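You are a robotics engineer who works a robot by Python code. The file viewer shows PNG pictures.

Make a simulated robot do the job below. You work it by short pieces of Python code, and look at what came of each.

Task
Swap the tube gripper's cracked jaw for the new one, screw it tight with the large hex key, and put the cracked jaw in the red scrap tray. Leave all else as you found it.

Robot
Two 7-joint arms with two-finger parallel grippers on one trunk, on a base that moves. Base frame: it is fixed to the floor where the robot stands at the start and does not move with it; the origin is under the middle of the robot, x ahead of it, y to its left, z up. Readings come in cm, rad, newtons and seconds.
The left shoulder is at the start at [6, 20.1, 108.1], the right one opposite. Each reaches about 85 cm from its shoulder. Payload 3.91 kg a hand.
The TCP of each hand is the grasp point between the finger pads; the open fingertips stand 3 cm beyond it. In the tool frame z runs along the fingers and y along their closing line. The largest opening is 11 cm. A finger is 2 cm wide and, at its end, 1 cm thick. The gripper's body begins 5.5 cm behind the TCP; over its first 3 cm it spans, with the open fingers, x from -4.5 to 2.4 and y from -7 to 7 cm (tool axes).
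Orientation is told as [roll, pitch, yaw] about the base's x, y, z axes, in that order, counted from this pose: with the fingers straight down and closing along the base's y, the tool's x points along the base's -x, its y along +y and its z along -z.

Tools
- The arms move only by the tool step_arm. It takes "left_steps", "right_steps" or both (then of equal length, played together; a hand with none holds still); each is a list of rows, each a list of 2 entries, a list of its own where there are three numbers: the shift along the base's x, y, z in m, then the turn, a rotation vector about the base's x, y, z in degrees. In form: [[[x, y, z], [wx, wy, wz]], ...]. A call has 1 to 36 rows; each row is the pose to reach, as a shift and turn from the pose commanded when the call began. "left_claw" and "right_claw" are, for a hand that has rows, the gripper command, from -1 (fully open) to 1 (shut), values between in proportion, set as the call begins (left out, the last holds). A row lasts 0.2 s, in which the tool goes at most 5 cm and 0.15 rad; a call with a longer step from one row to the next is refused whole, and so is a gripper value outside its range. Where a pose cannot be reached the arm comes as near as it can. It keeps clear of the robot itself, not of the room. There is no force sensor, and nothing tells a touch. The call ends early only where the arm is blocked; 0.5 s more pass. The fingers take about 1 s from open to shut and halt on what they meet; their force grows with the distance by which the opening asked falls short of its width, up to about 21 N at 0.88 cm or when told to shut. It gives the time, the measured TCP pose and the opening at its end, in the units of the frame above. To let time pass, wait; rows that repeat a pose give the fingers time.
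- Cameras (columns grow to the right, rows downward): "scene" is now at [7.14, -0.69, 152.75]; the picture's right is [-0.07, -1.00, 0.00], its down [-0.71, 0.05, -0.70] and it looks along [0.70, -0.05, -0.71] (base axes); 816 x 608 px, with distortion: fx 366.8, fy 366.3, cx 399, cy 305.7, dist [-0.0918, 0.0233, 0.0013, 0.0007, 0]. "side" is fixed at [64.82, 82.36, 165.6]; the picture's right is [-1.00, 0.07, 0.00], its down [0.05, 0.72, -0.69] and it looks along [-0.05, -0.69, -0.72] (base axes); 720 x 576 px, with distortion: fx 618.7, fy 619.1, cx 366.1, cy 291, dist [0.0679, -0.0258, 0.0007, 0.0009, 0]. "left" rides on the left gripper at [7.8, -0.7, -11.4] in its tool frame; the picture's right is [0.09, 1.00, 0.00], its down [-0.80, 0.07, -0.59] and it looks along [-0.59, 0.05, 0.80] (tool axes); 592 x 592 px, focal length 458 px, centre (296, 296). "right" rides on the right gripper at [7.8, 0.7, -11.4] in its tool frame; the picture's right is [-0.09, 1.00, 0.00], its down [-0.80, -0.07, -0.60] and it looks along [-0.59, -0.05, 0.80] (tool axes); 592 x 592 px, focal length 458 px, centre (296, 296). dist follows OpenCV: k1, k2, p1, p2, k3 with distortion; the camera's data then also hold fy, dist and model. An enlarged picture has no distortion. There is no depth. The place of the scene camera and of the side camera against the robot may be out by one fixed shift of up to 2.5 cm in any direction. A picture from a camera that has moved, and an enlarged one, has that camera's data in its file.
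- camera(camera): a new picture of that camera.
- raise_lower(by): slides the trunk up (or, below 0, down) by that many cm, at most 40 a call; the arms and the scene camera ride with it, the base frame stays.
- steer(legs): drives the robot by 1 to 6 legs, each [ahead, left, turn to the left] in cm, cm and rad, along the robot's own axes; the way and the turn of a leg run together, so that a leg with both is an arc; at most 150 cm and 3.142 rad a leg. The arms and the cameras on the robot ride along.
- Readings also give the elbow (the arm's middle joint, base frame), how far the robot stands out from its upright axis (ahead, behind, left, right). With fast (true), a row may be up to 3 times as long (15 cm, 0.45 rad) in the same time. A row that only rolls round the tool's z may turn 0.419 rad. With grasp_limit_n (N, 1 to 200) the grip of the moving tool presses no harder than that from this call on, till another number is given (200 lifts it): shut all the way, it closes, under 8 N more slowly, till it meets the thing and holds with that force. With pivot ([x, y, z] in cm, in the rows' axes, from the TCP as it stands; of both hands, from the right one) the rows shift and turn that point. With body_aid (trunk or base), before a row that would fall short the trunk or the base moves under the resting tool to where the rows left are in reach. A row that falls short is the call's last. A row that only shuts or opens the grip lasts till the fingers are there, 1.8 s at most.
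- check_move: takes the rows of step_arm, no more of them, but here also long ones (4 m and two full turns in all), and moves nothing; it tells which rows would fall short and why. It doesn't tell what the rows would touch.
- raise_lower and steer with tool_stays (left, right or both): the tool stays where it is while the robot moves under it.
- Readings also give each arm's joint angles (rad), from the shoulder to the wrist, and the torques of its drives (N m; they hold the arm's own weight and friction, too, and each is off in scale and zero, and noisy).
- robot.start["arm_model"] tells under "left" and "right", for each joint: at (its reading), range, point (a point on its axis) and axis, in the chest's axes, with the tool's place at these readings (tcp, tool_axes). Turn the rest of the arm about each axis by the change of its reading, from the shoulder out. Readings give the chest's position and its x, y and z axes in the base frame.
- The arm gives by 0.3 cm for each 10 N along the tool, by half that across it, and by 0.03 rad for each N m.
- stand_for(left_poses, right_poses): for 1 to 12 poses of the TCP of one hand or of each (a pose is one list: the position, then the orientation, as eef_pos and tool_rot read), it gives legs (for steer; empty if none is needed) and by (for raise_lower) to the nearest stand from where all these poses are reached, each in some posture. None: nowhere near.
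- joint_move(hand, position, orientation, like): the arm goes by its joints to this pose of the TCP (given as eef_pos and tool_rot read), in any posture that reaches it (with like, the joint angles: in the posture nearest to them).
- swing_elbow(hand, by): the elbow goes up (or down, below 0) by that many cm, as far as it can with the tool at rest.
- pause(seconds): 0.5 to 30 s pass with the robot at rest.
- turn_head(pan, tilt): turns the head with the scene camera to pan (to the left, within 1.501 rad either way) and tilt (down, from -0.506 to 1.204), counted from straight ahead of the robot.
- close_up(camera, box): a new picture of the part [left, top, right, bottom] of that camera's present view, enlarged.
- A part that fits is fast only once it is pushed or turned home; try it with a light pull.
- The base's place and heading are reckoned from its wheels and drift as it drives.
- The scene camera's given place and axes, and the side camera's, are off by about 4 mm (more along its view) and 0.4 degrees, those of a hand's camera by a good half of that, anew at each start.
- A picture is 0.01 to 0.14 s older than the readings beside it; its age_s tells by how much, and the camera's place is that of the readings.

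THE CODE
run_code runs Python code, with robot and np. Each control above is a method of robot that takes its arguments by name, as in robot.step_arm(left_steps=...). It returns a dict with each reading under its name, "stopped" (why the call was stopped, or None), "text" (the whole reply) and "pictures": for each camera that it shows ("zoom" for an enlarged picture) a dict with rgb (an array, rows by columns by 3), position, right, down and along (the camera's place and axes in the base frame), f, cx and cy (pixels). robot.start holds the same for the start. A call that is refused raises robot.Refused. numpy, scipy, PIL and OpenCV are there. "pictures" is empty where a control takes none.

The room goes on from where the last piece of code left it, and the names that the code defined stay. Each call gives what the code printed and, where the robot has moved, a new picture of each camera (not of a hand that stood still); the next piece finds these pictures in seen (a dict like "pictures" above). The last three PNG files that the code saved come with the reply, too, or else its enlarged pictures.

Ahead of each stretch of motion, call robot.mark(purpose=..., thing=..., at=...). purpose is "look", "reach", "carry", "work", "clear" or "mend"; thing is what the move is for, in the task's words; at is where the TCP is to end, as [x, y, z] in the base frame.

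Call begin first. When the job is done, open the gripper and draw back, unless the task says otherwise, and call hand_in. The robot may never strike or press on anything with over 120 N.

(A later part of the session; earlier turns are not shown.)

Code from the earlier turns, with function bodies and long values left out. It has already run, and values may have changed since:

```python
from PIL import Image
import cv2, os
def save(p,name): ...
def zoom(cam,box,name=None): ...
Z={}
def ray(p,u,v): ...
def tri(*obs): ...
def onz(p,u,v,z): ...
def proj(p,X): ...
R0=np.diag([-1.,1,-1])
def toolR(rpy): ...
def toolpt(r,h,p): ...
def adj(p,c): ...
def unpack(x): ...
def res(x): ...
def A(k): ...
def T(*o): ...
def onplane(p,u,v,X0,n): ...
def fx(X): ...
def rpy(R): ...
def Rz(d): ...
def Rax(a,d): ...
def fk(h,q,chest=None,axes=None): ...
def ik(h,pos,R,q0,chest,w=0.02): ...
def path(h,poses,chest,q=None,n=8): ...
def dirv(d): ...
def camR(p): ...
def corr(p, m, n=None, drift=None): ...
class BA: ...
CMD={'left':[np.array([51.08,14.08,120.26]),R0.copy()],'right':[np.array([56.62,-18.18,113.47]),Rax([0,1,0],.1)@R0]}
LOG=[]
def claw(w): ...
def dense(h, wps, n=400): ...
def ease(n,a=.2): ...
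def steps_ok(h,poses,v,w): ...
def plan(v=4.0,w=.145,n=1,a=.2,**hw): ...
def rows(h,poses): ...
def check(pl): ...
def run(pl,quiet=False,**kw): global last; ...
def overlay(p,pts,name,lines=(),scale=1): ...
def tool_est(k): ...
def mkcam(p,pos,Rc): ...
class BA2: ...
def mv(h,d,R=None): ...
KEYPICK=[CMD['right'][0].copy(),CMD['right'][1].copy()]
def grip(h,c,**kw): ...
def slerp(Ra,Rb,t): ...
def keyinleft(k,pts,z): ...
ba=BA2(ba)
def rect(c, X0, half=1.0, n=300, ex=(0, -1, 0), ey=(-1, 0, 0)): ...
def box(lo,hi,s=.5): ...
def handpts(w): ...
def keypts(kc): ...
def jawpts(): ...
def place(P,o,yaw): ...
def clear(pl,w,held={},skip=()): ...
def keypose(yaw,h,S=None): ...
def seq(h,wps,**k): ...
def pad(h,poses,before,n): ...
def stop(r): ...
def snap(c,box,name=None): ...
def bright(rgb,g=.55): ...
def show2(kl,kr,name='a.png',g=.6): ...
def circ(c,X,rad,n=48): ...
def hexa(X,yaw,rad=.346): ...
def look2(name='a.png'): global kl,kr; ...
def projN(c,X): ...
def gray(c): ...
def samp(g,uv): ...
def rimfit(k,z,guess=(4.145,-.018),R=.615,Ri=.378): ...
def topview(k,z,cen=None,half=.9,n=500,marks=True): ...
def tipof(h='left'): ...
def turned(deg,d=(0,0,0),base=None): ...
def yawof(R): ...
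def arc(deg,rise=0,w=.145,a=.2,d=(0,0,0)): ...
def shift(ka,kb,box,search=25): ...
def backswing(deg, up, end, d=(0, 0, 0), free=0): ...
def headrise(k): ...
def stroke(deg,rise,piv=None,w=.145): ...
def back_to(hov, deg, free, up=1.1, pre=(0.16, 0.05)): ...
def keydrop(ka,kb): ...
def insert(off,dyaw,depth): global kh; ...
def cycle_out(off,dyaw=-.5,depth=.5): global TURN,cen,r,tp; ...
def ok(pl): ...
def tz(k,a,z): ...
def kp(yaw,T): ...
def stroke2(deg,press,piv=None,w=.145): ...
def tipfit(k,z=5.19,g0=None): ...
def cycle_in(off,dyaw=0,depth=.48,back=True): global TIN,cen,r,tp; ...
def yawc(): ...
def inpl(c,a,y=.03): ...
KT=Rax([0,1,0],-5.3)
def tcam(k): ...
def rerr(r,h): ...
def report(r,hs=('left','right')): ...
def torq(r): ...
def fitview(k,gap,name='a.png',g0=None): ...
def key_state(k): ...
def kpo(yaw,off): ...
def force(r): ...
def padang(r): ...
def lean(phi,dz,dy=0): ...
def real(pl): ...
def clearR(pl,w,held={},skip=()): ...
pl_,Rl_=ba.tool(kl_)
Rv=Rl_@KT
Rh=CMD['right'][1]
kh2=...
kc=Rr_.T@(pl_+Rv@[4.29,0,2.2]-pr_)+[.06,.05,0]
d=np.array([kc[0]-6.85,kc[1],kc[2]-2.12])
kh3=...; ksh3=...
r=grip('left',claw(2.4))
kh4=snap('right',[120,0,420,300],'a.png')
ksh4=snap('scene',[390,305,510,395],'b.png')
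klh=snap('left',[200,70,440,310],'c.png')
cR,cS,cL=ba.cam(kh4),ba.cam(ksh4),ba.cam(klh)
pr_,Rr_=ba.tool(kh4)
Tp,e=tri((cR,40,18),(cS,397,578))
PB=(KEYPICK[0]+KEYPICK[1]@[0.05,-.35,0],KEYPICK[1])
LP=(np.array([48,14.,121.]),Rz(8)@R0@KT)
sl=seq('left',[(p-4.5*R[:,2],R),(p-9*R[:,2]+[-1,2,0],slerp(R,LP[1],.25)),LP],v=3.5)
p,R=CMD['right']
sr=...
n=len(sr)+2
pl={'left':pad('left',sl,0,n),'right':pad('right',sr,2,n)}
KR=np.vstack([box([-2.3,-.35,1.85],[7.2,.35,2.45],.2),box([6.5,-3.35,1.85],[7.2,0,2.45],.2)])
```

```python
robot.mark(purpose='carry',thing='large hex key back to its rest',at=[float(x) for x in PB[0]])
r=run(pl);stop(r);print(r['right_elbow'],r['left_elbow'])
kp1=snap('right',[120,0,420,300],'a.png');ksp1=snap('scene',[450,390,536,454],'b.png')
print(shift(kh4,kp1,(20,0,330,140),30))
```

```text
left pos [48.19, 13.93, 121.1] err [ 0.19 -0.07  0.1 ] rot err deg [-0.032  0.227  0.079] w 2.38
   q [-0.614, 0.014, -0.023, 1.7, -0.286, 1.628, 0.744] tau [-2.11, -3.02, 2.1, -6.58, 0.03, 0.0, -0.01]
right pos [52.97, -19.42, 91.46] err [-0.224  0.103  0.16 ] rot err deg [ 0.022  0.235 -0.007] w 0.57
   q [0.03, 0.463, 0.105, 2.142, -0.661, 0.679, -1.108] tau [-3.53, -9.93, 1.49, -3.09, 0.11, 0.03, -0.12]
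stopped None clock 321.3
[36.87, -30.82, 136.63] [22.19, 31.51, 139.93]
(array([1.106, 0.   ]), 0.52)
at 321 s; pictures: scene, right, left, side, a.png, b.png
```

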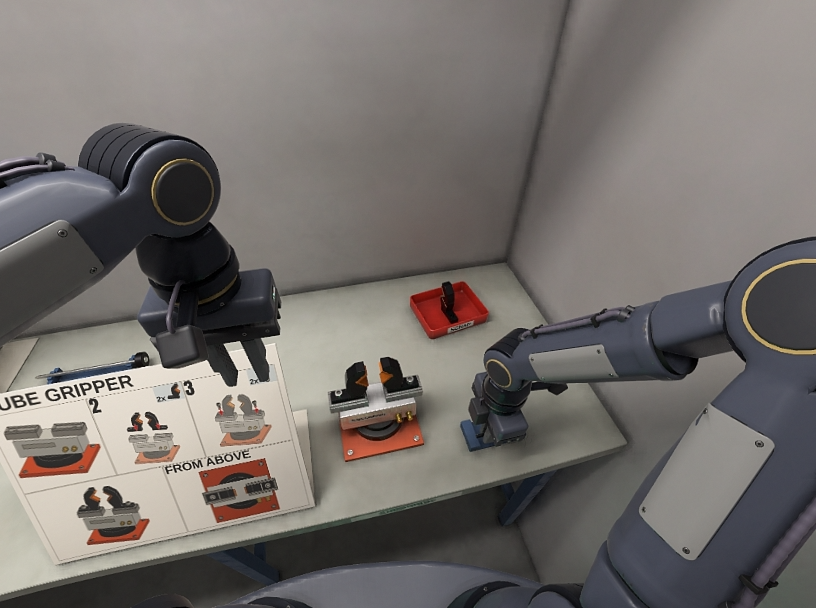

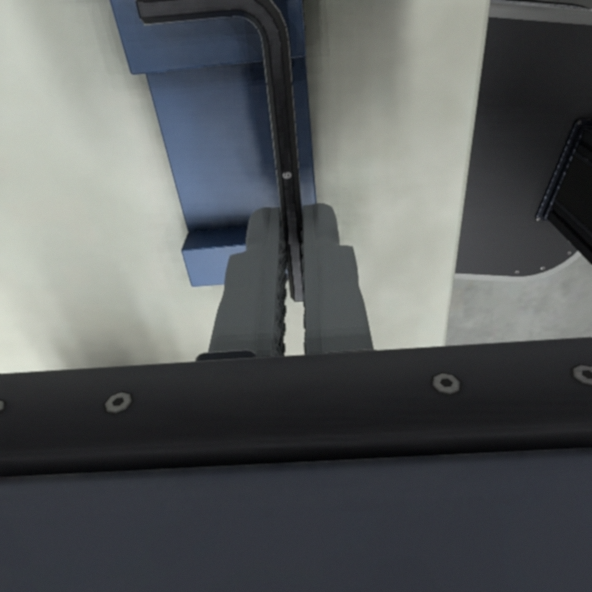

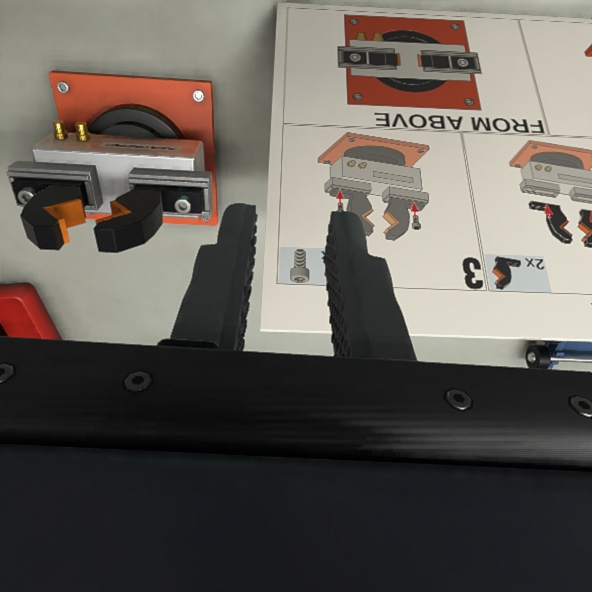

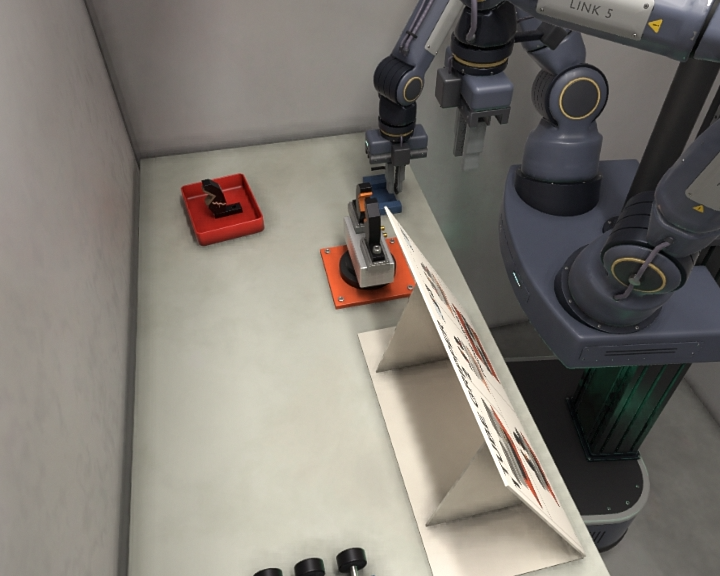

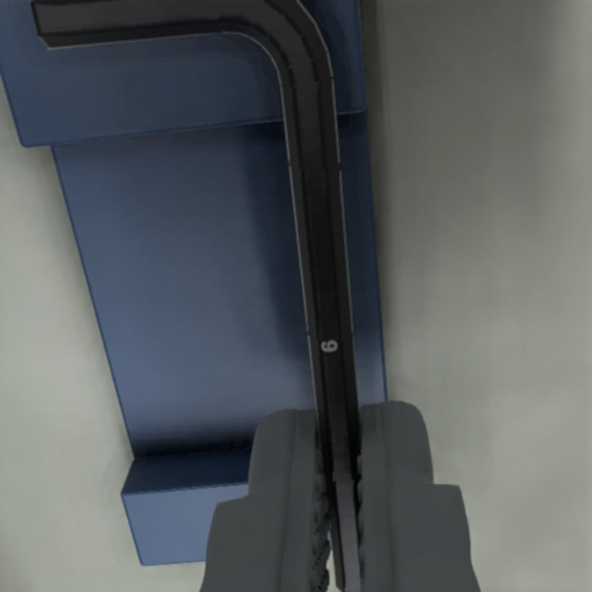

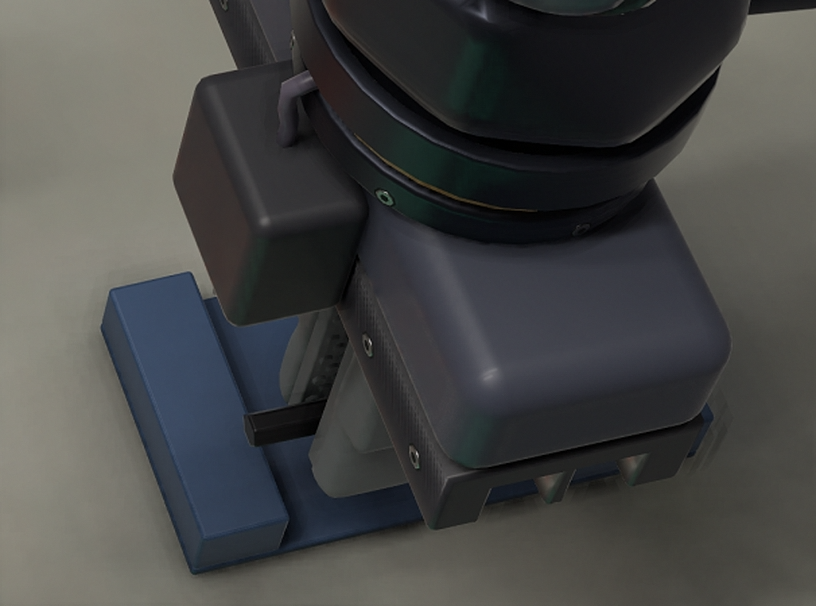

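```python
for z in(4.5,4.7,4.9):
    Q=[tz(kp1,a,z) for a in[(22,146),(366,111),(122,493),(141,565)]]
    print(z,[np.round(q[:2],2).tolist() for q in Q],'width',round(np.linalg.norm(Q[0]-Q[1]),2),'recess',round(np.linalg.norm(Q[0]-Q[2]),2))
print(LOG[2][0]['right_eef_pos'],LOG[2][1]['right'][0])
Image.fromarray(Z['r9']['rgb']).save('a.png')
print([np.round(tz('r9',a,2.45)[:2],2).tolist() for a in[(342,140),(82,555)]])
```

```text
4.5 [[5.14, -4.7], [5.17, 0.79], [-1.3, -4.61], [-3.08, -4.62]] width 5.5 recess 6.43
4.7 [[5.1, -4.77], [5.13, 0.79], [-1.41, -4.68], [-3.22, -4.69]] width 5.57 recess 6.52
4.9 [[5.07, -4.84], [5.1, 0.8], [-1.52, -4.75], [-3.35, -4.76]] width 5.64 recess 6.6
[52.74, -19.42, 89.09] [ 52.84  -19.527  89.1  ]
[[5.16, 0.43], [-1.37, -4.96]]
at 321 s; pictures: a.png
```

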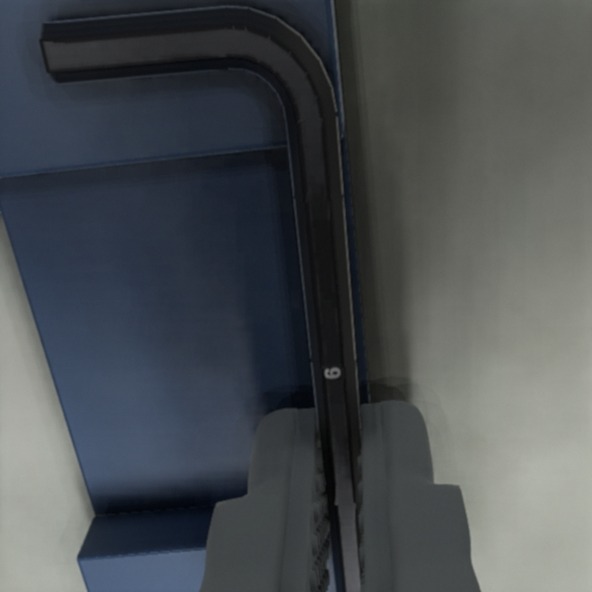

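```python
PD=PB[0]+[0,0,-.12]
robot.mark(purpose='carry',thing='large hex key back to its rest',at=[float(x) for x in PD])
r=run({'right':[(PD+[0,0,z],PB[1]) for z in(1.5,.7,.2,0)]});stop(r)
kp2=snap('right',[120,0,420,300],'a.png');ksp2=snap('scene',[450,390,536,454],'b.png')
```

```text
right pos [52.99, -19.59, 89.32] err [-0.204 -0.067  0.34 ] rot err deg [ 0.013  0.292 -0.007] w 0.57
   q [0.026, 0.525, 0.068, 2.149, -0.716, 0.609, -1.066] tau [-2.73, -8.52, 1.17, -2.95, 0.02, -0.22, -0.14]
stopped None clock 322.4
at 322 s; pictures: scene, right, side, a.png, b.png
```

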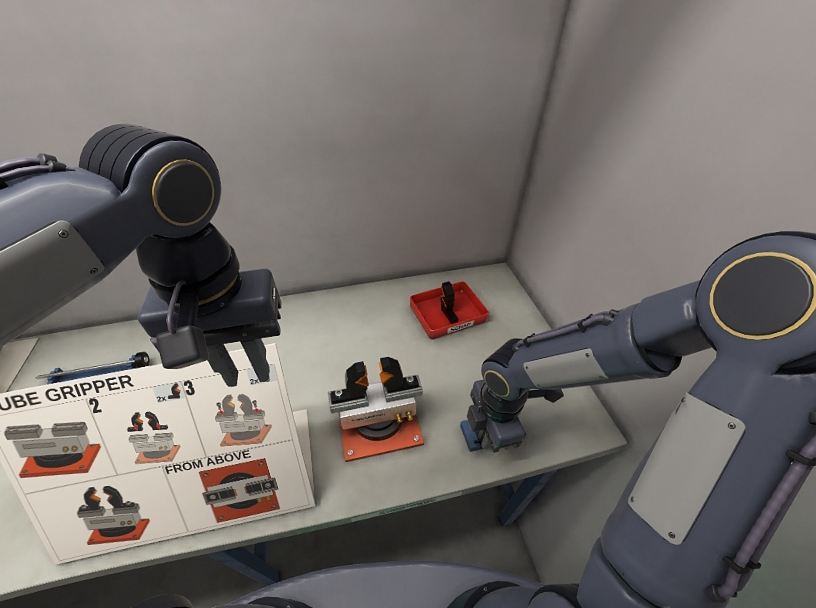

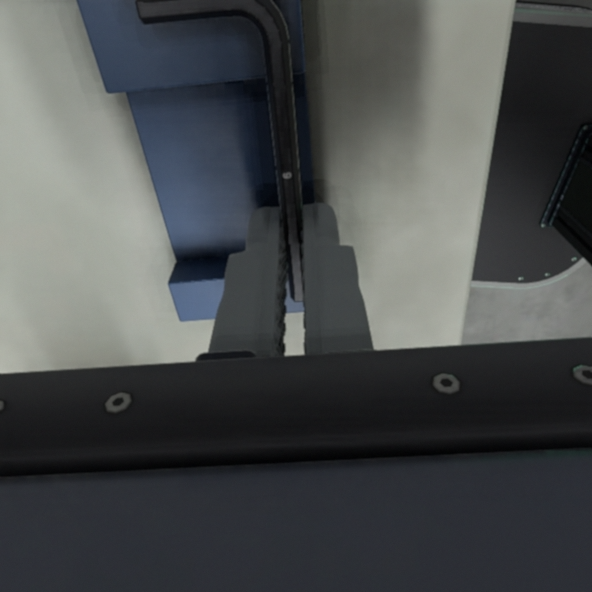

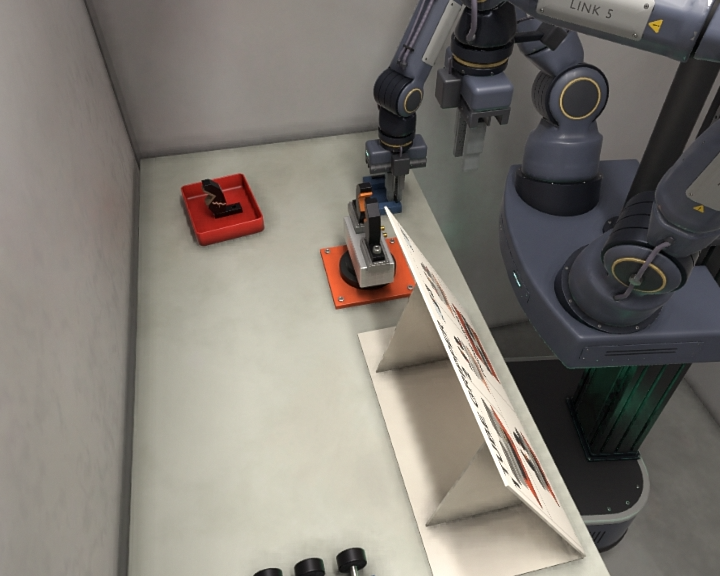

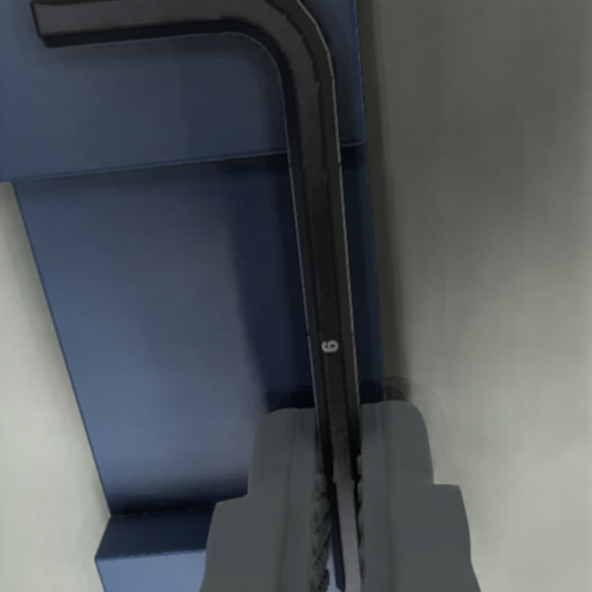

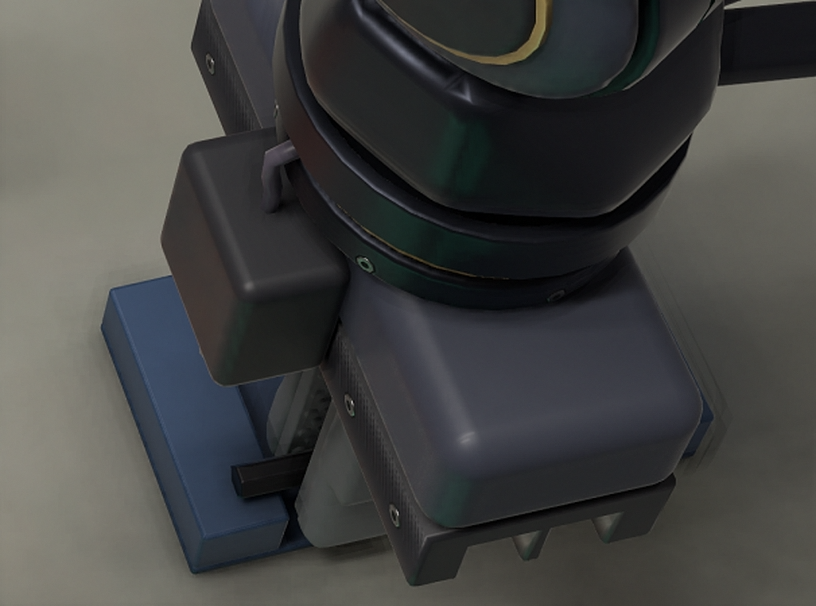

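```python
robot.mark(purpose='clear',thing='large hex key on its rest',at=[float(x) for x in PD-[0,0,.12]])
r=run({'right':[(PD-[0,0,.12],PB[1])]*3},right_claw=claw(2.6));stop(r)
kp3=snap('right',[120,0,420,300],'a.png');ksp3=snap('scene',[450,390,536,454],'b.png')
RP_=(np.array([47,-22,112.]),Rz(60)@R0)
p,R=CMD['right']
pl=plan(right=[(p+[0,0,4],R),(p+[-1,-.3,11],slerp(R,RP_[1],.25)),RP_],v=4)
clearR(pl,{'left':2.4,'right':2.6});ok(pl)
```

```text
right pos [52.9, -19.52, 88.86] err [-0.294  0.003  0.   ] rot err deg [-0.153 -0.139  0.051] w 2.58
   q [0.019, 0.532, 0.059, 2.155, -0.731, 0.592, -1.051] tau [-4.03, -10.67, 1.34, -2.28, 0.08, -0.02, -0.06]
stopped None clock 323.2
right-table [2.5, 6.1, 9.9, 13.4, 16.7, 19.8, 22.6, 24.0]
every row is in reach
at 323 s; pictures: scene, right, side, a.png, b.png
```

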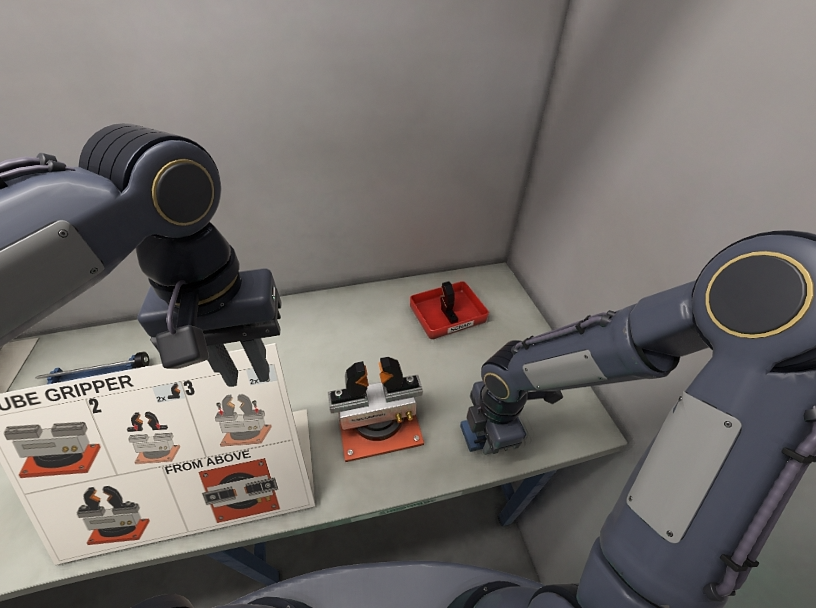

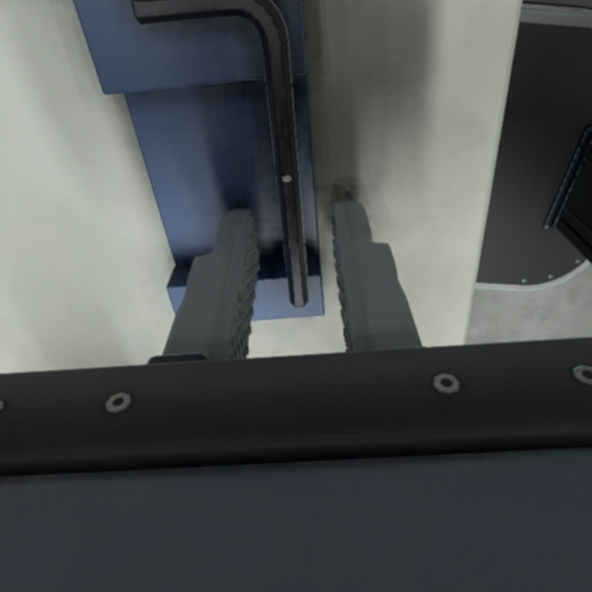

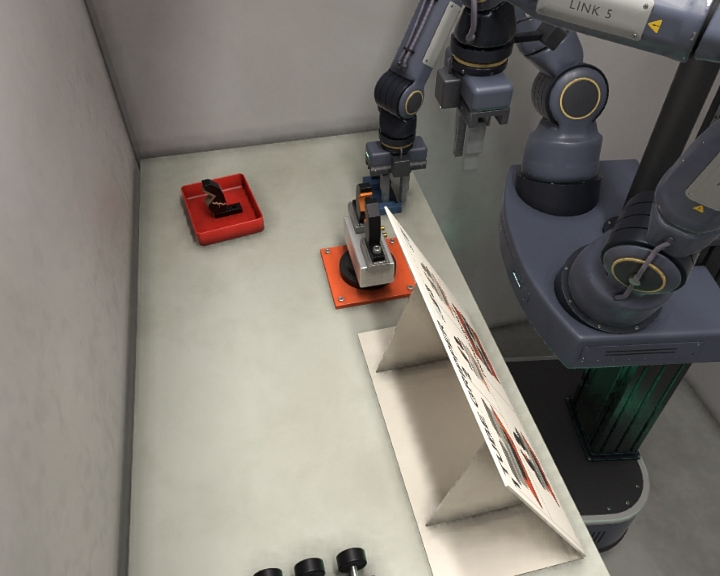

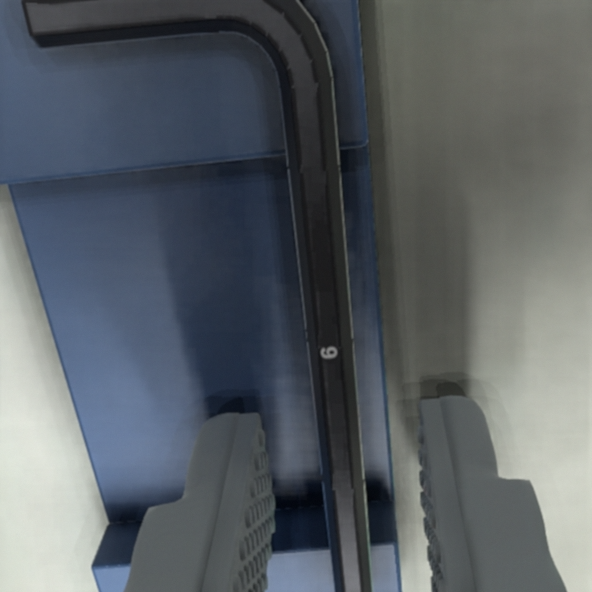

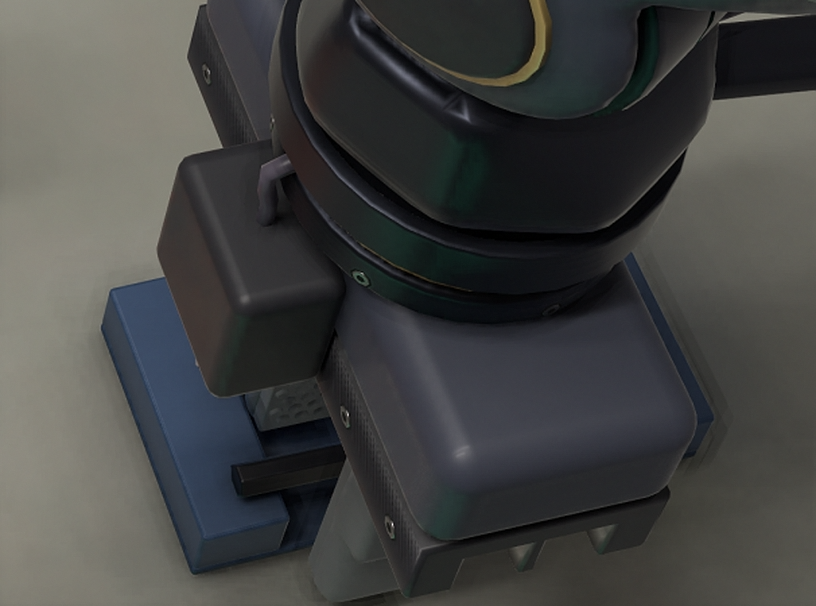

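```python
p,R=CMD['right'];RP_=(np.array([47,-24,112.]),Rz(75)@R0)
pl=plan(right=[(p+[0,0,4],R),(p+[-1,-.5,11],slerp(R,RP_[1],.25)),RP_],v=3.5,a=.3)
if ok(pl):
    robot.mark(purpose='clear',thing='large hex key on its rest',at=[float(x) for x in RP_[0]])
    r=run(pl);stop(r)
    kf1=snap('scene',[320,345,432,429],'a.png');kf2=snap('scene',[400,270,540,460],'b.png');kf3=snap('left',[0,120,230,280],'c.png')
```

```text
every row is in reach
right pos [46.94, -24.11, 111.97] err [-0.06 -0.11 -0.03] rot err deg [ 0.192 -0.17  -0.115] w 2.58
   q [0.01, -0.136, 0.175, 2.0, -0.328, 1.342, -1.059] tau [-1.5, -3.19, 1.54, -6.0, 0.02, 0.02, -0.05]
stopped None clock 325.8
at 326 s; pictures: scene, right, side, a.png, b.png, c.png
```

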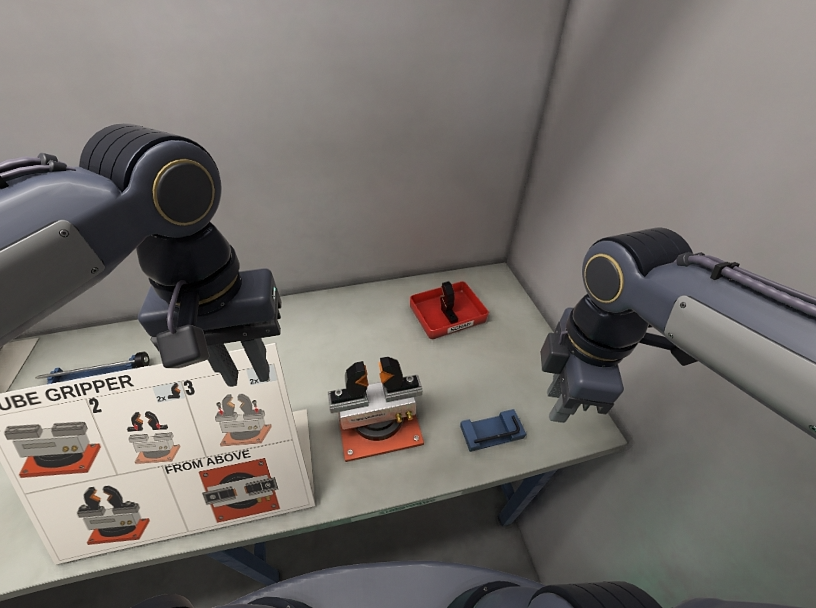

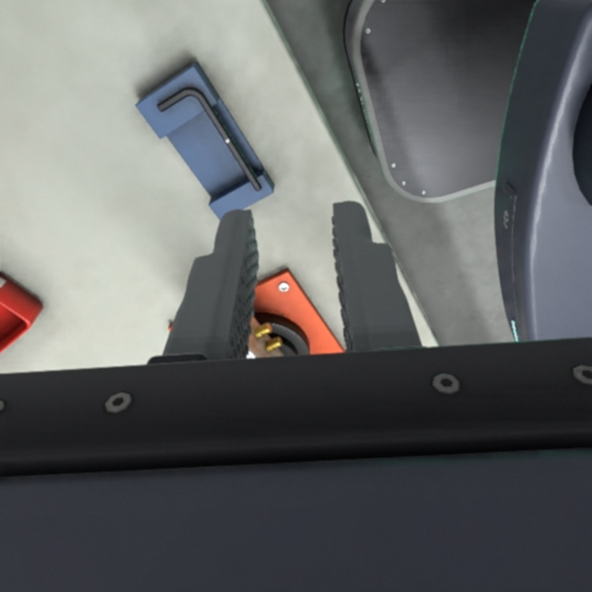

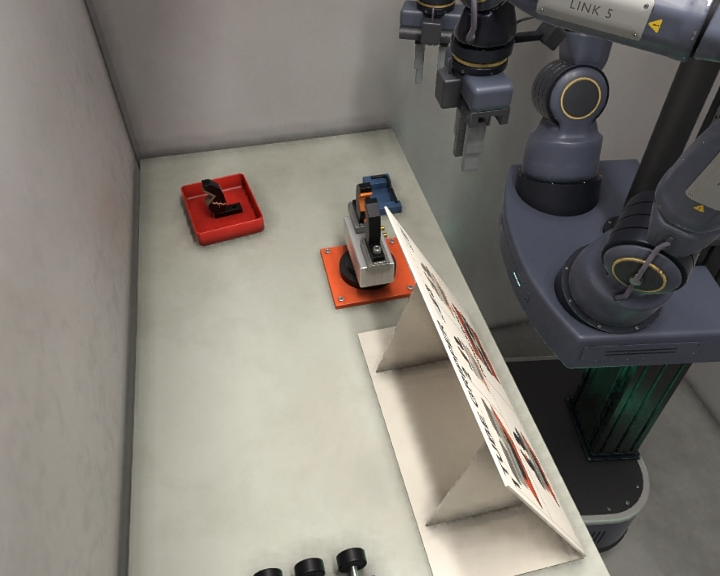

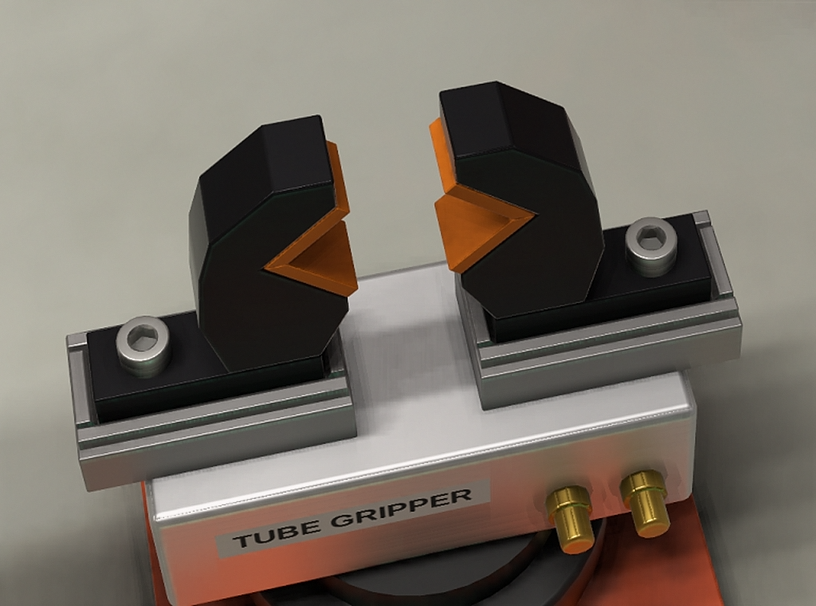

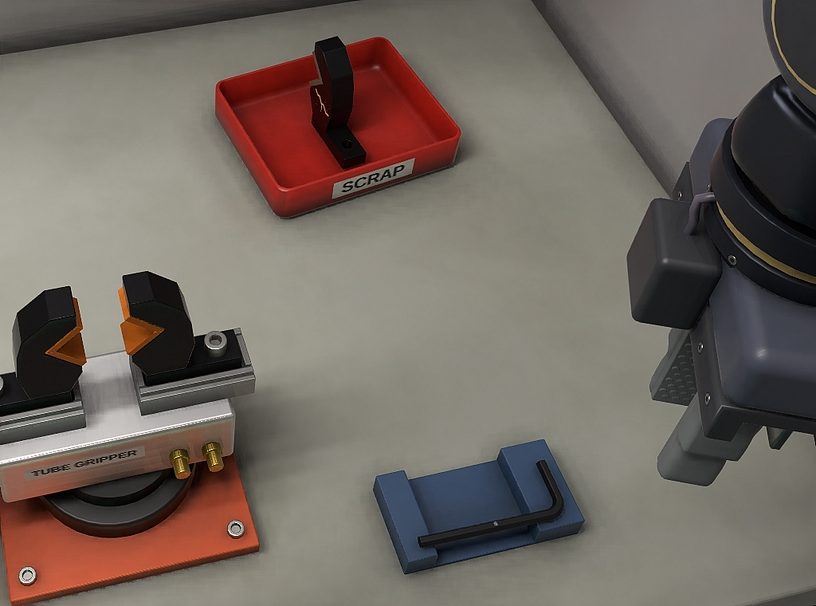

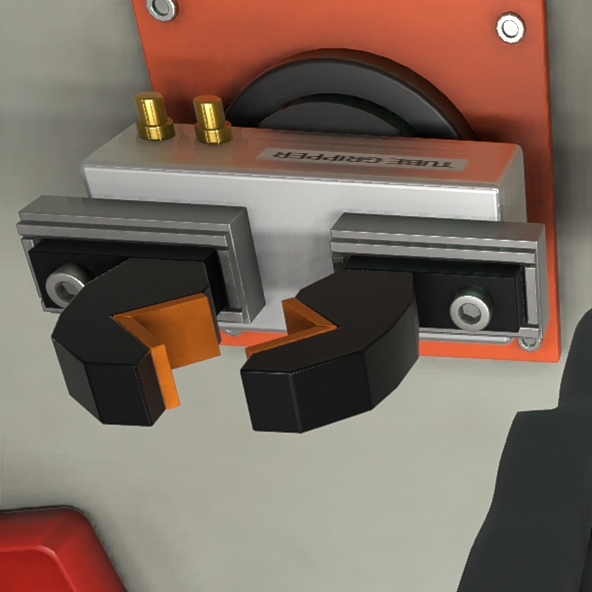

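```python
a=robot.start['pictures']['side']['rgb'];b=robot.camera(camera='side')['pictures']['side']['rgb']
d=np.clip(np.abs(a.astype(int)-b.astype(int))*3,0,255).astype(np.uint8)
Image.fromarray(np.hstack([a,b,d])).save('a.png')
```

```text
at 326 s; pictures: none, as the robot has not moved
```

View /tmp/a.png

```text
The path /tmp/a.png does not exist. Please provide a valid path.
```

```python
Image.fromarray(np.hstack([a,b,d])).save('cmp.png');print(os.path.abspath('cmp.png'),a.shape,b.shape)
```

```text
/workdir/runs/start0/cmp.png (576, 720, 3) (576, 720, 3)
at 326 s; pictures: none, as the robot has not moved
```

View /workdir/runs/start0/cmp.png

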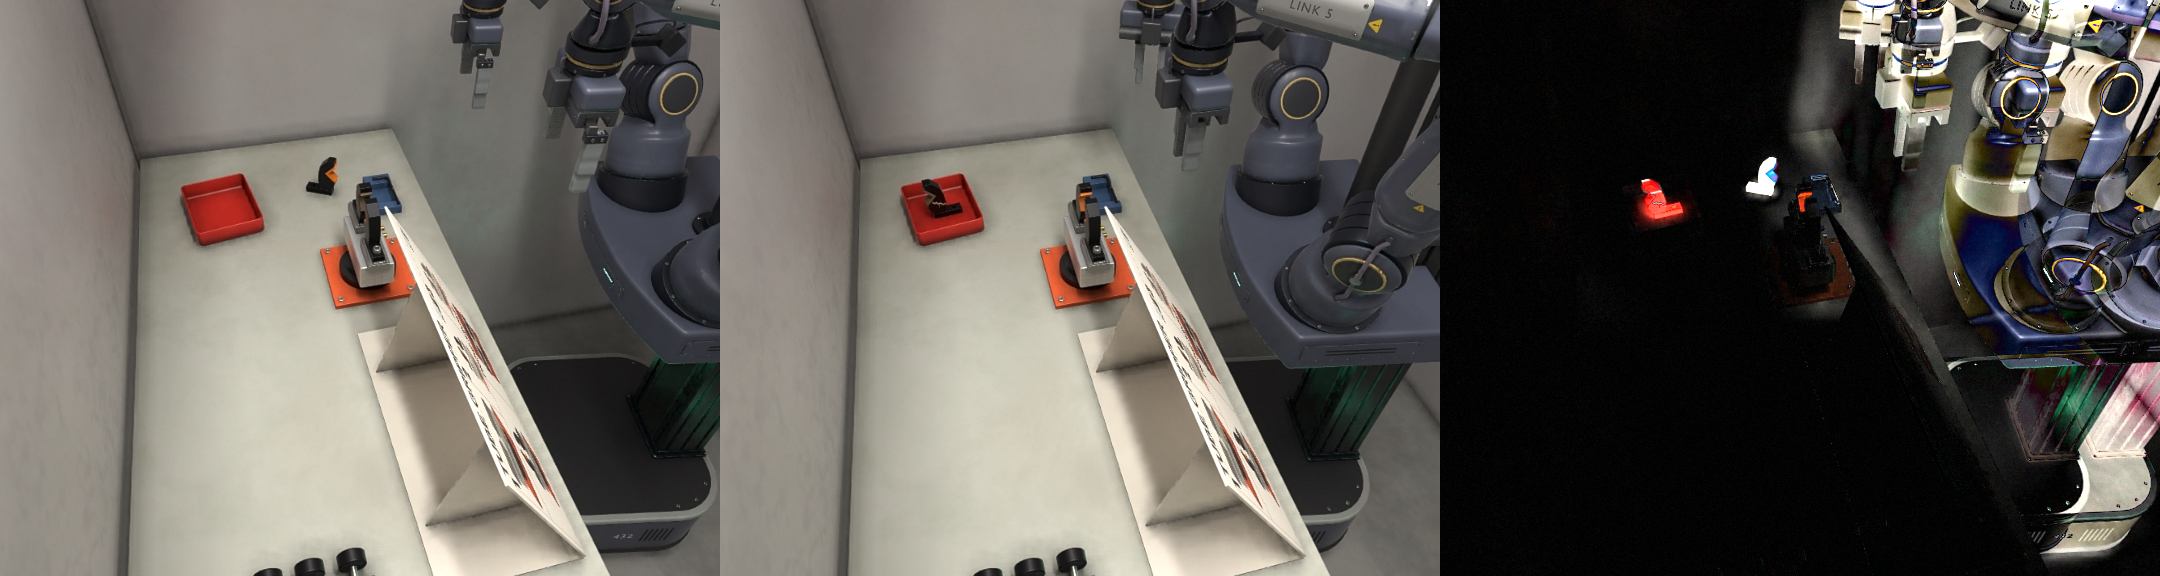

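Request:
hand_in()

```text
Handed in.
```

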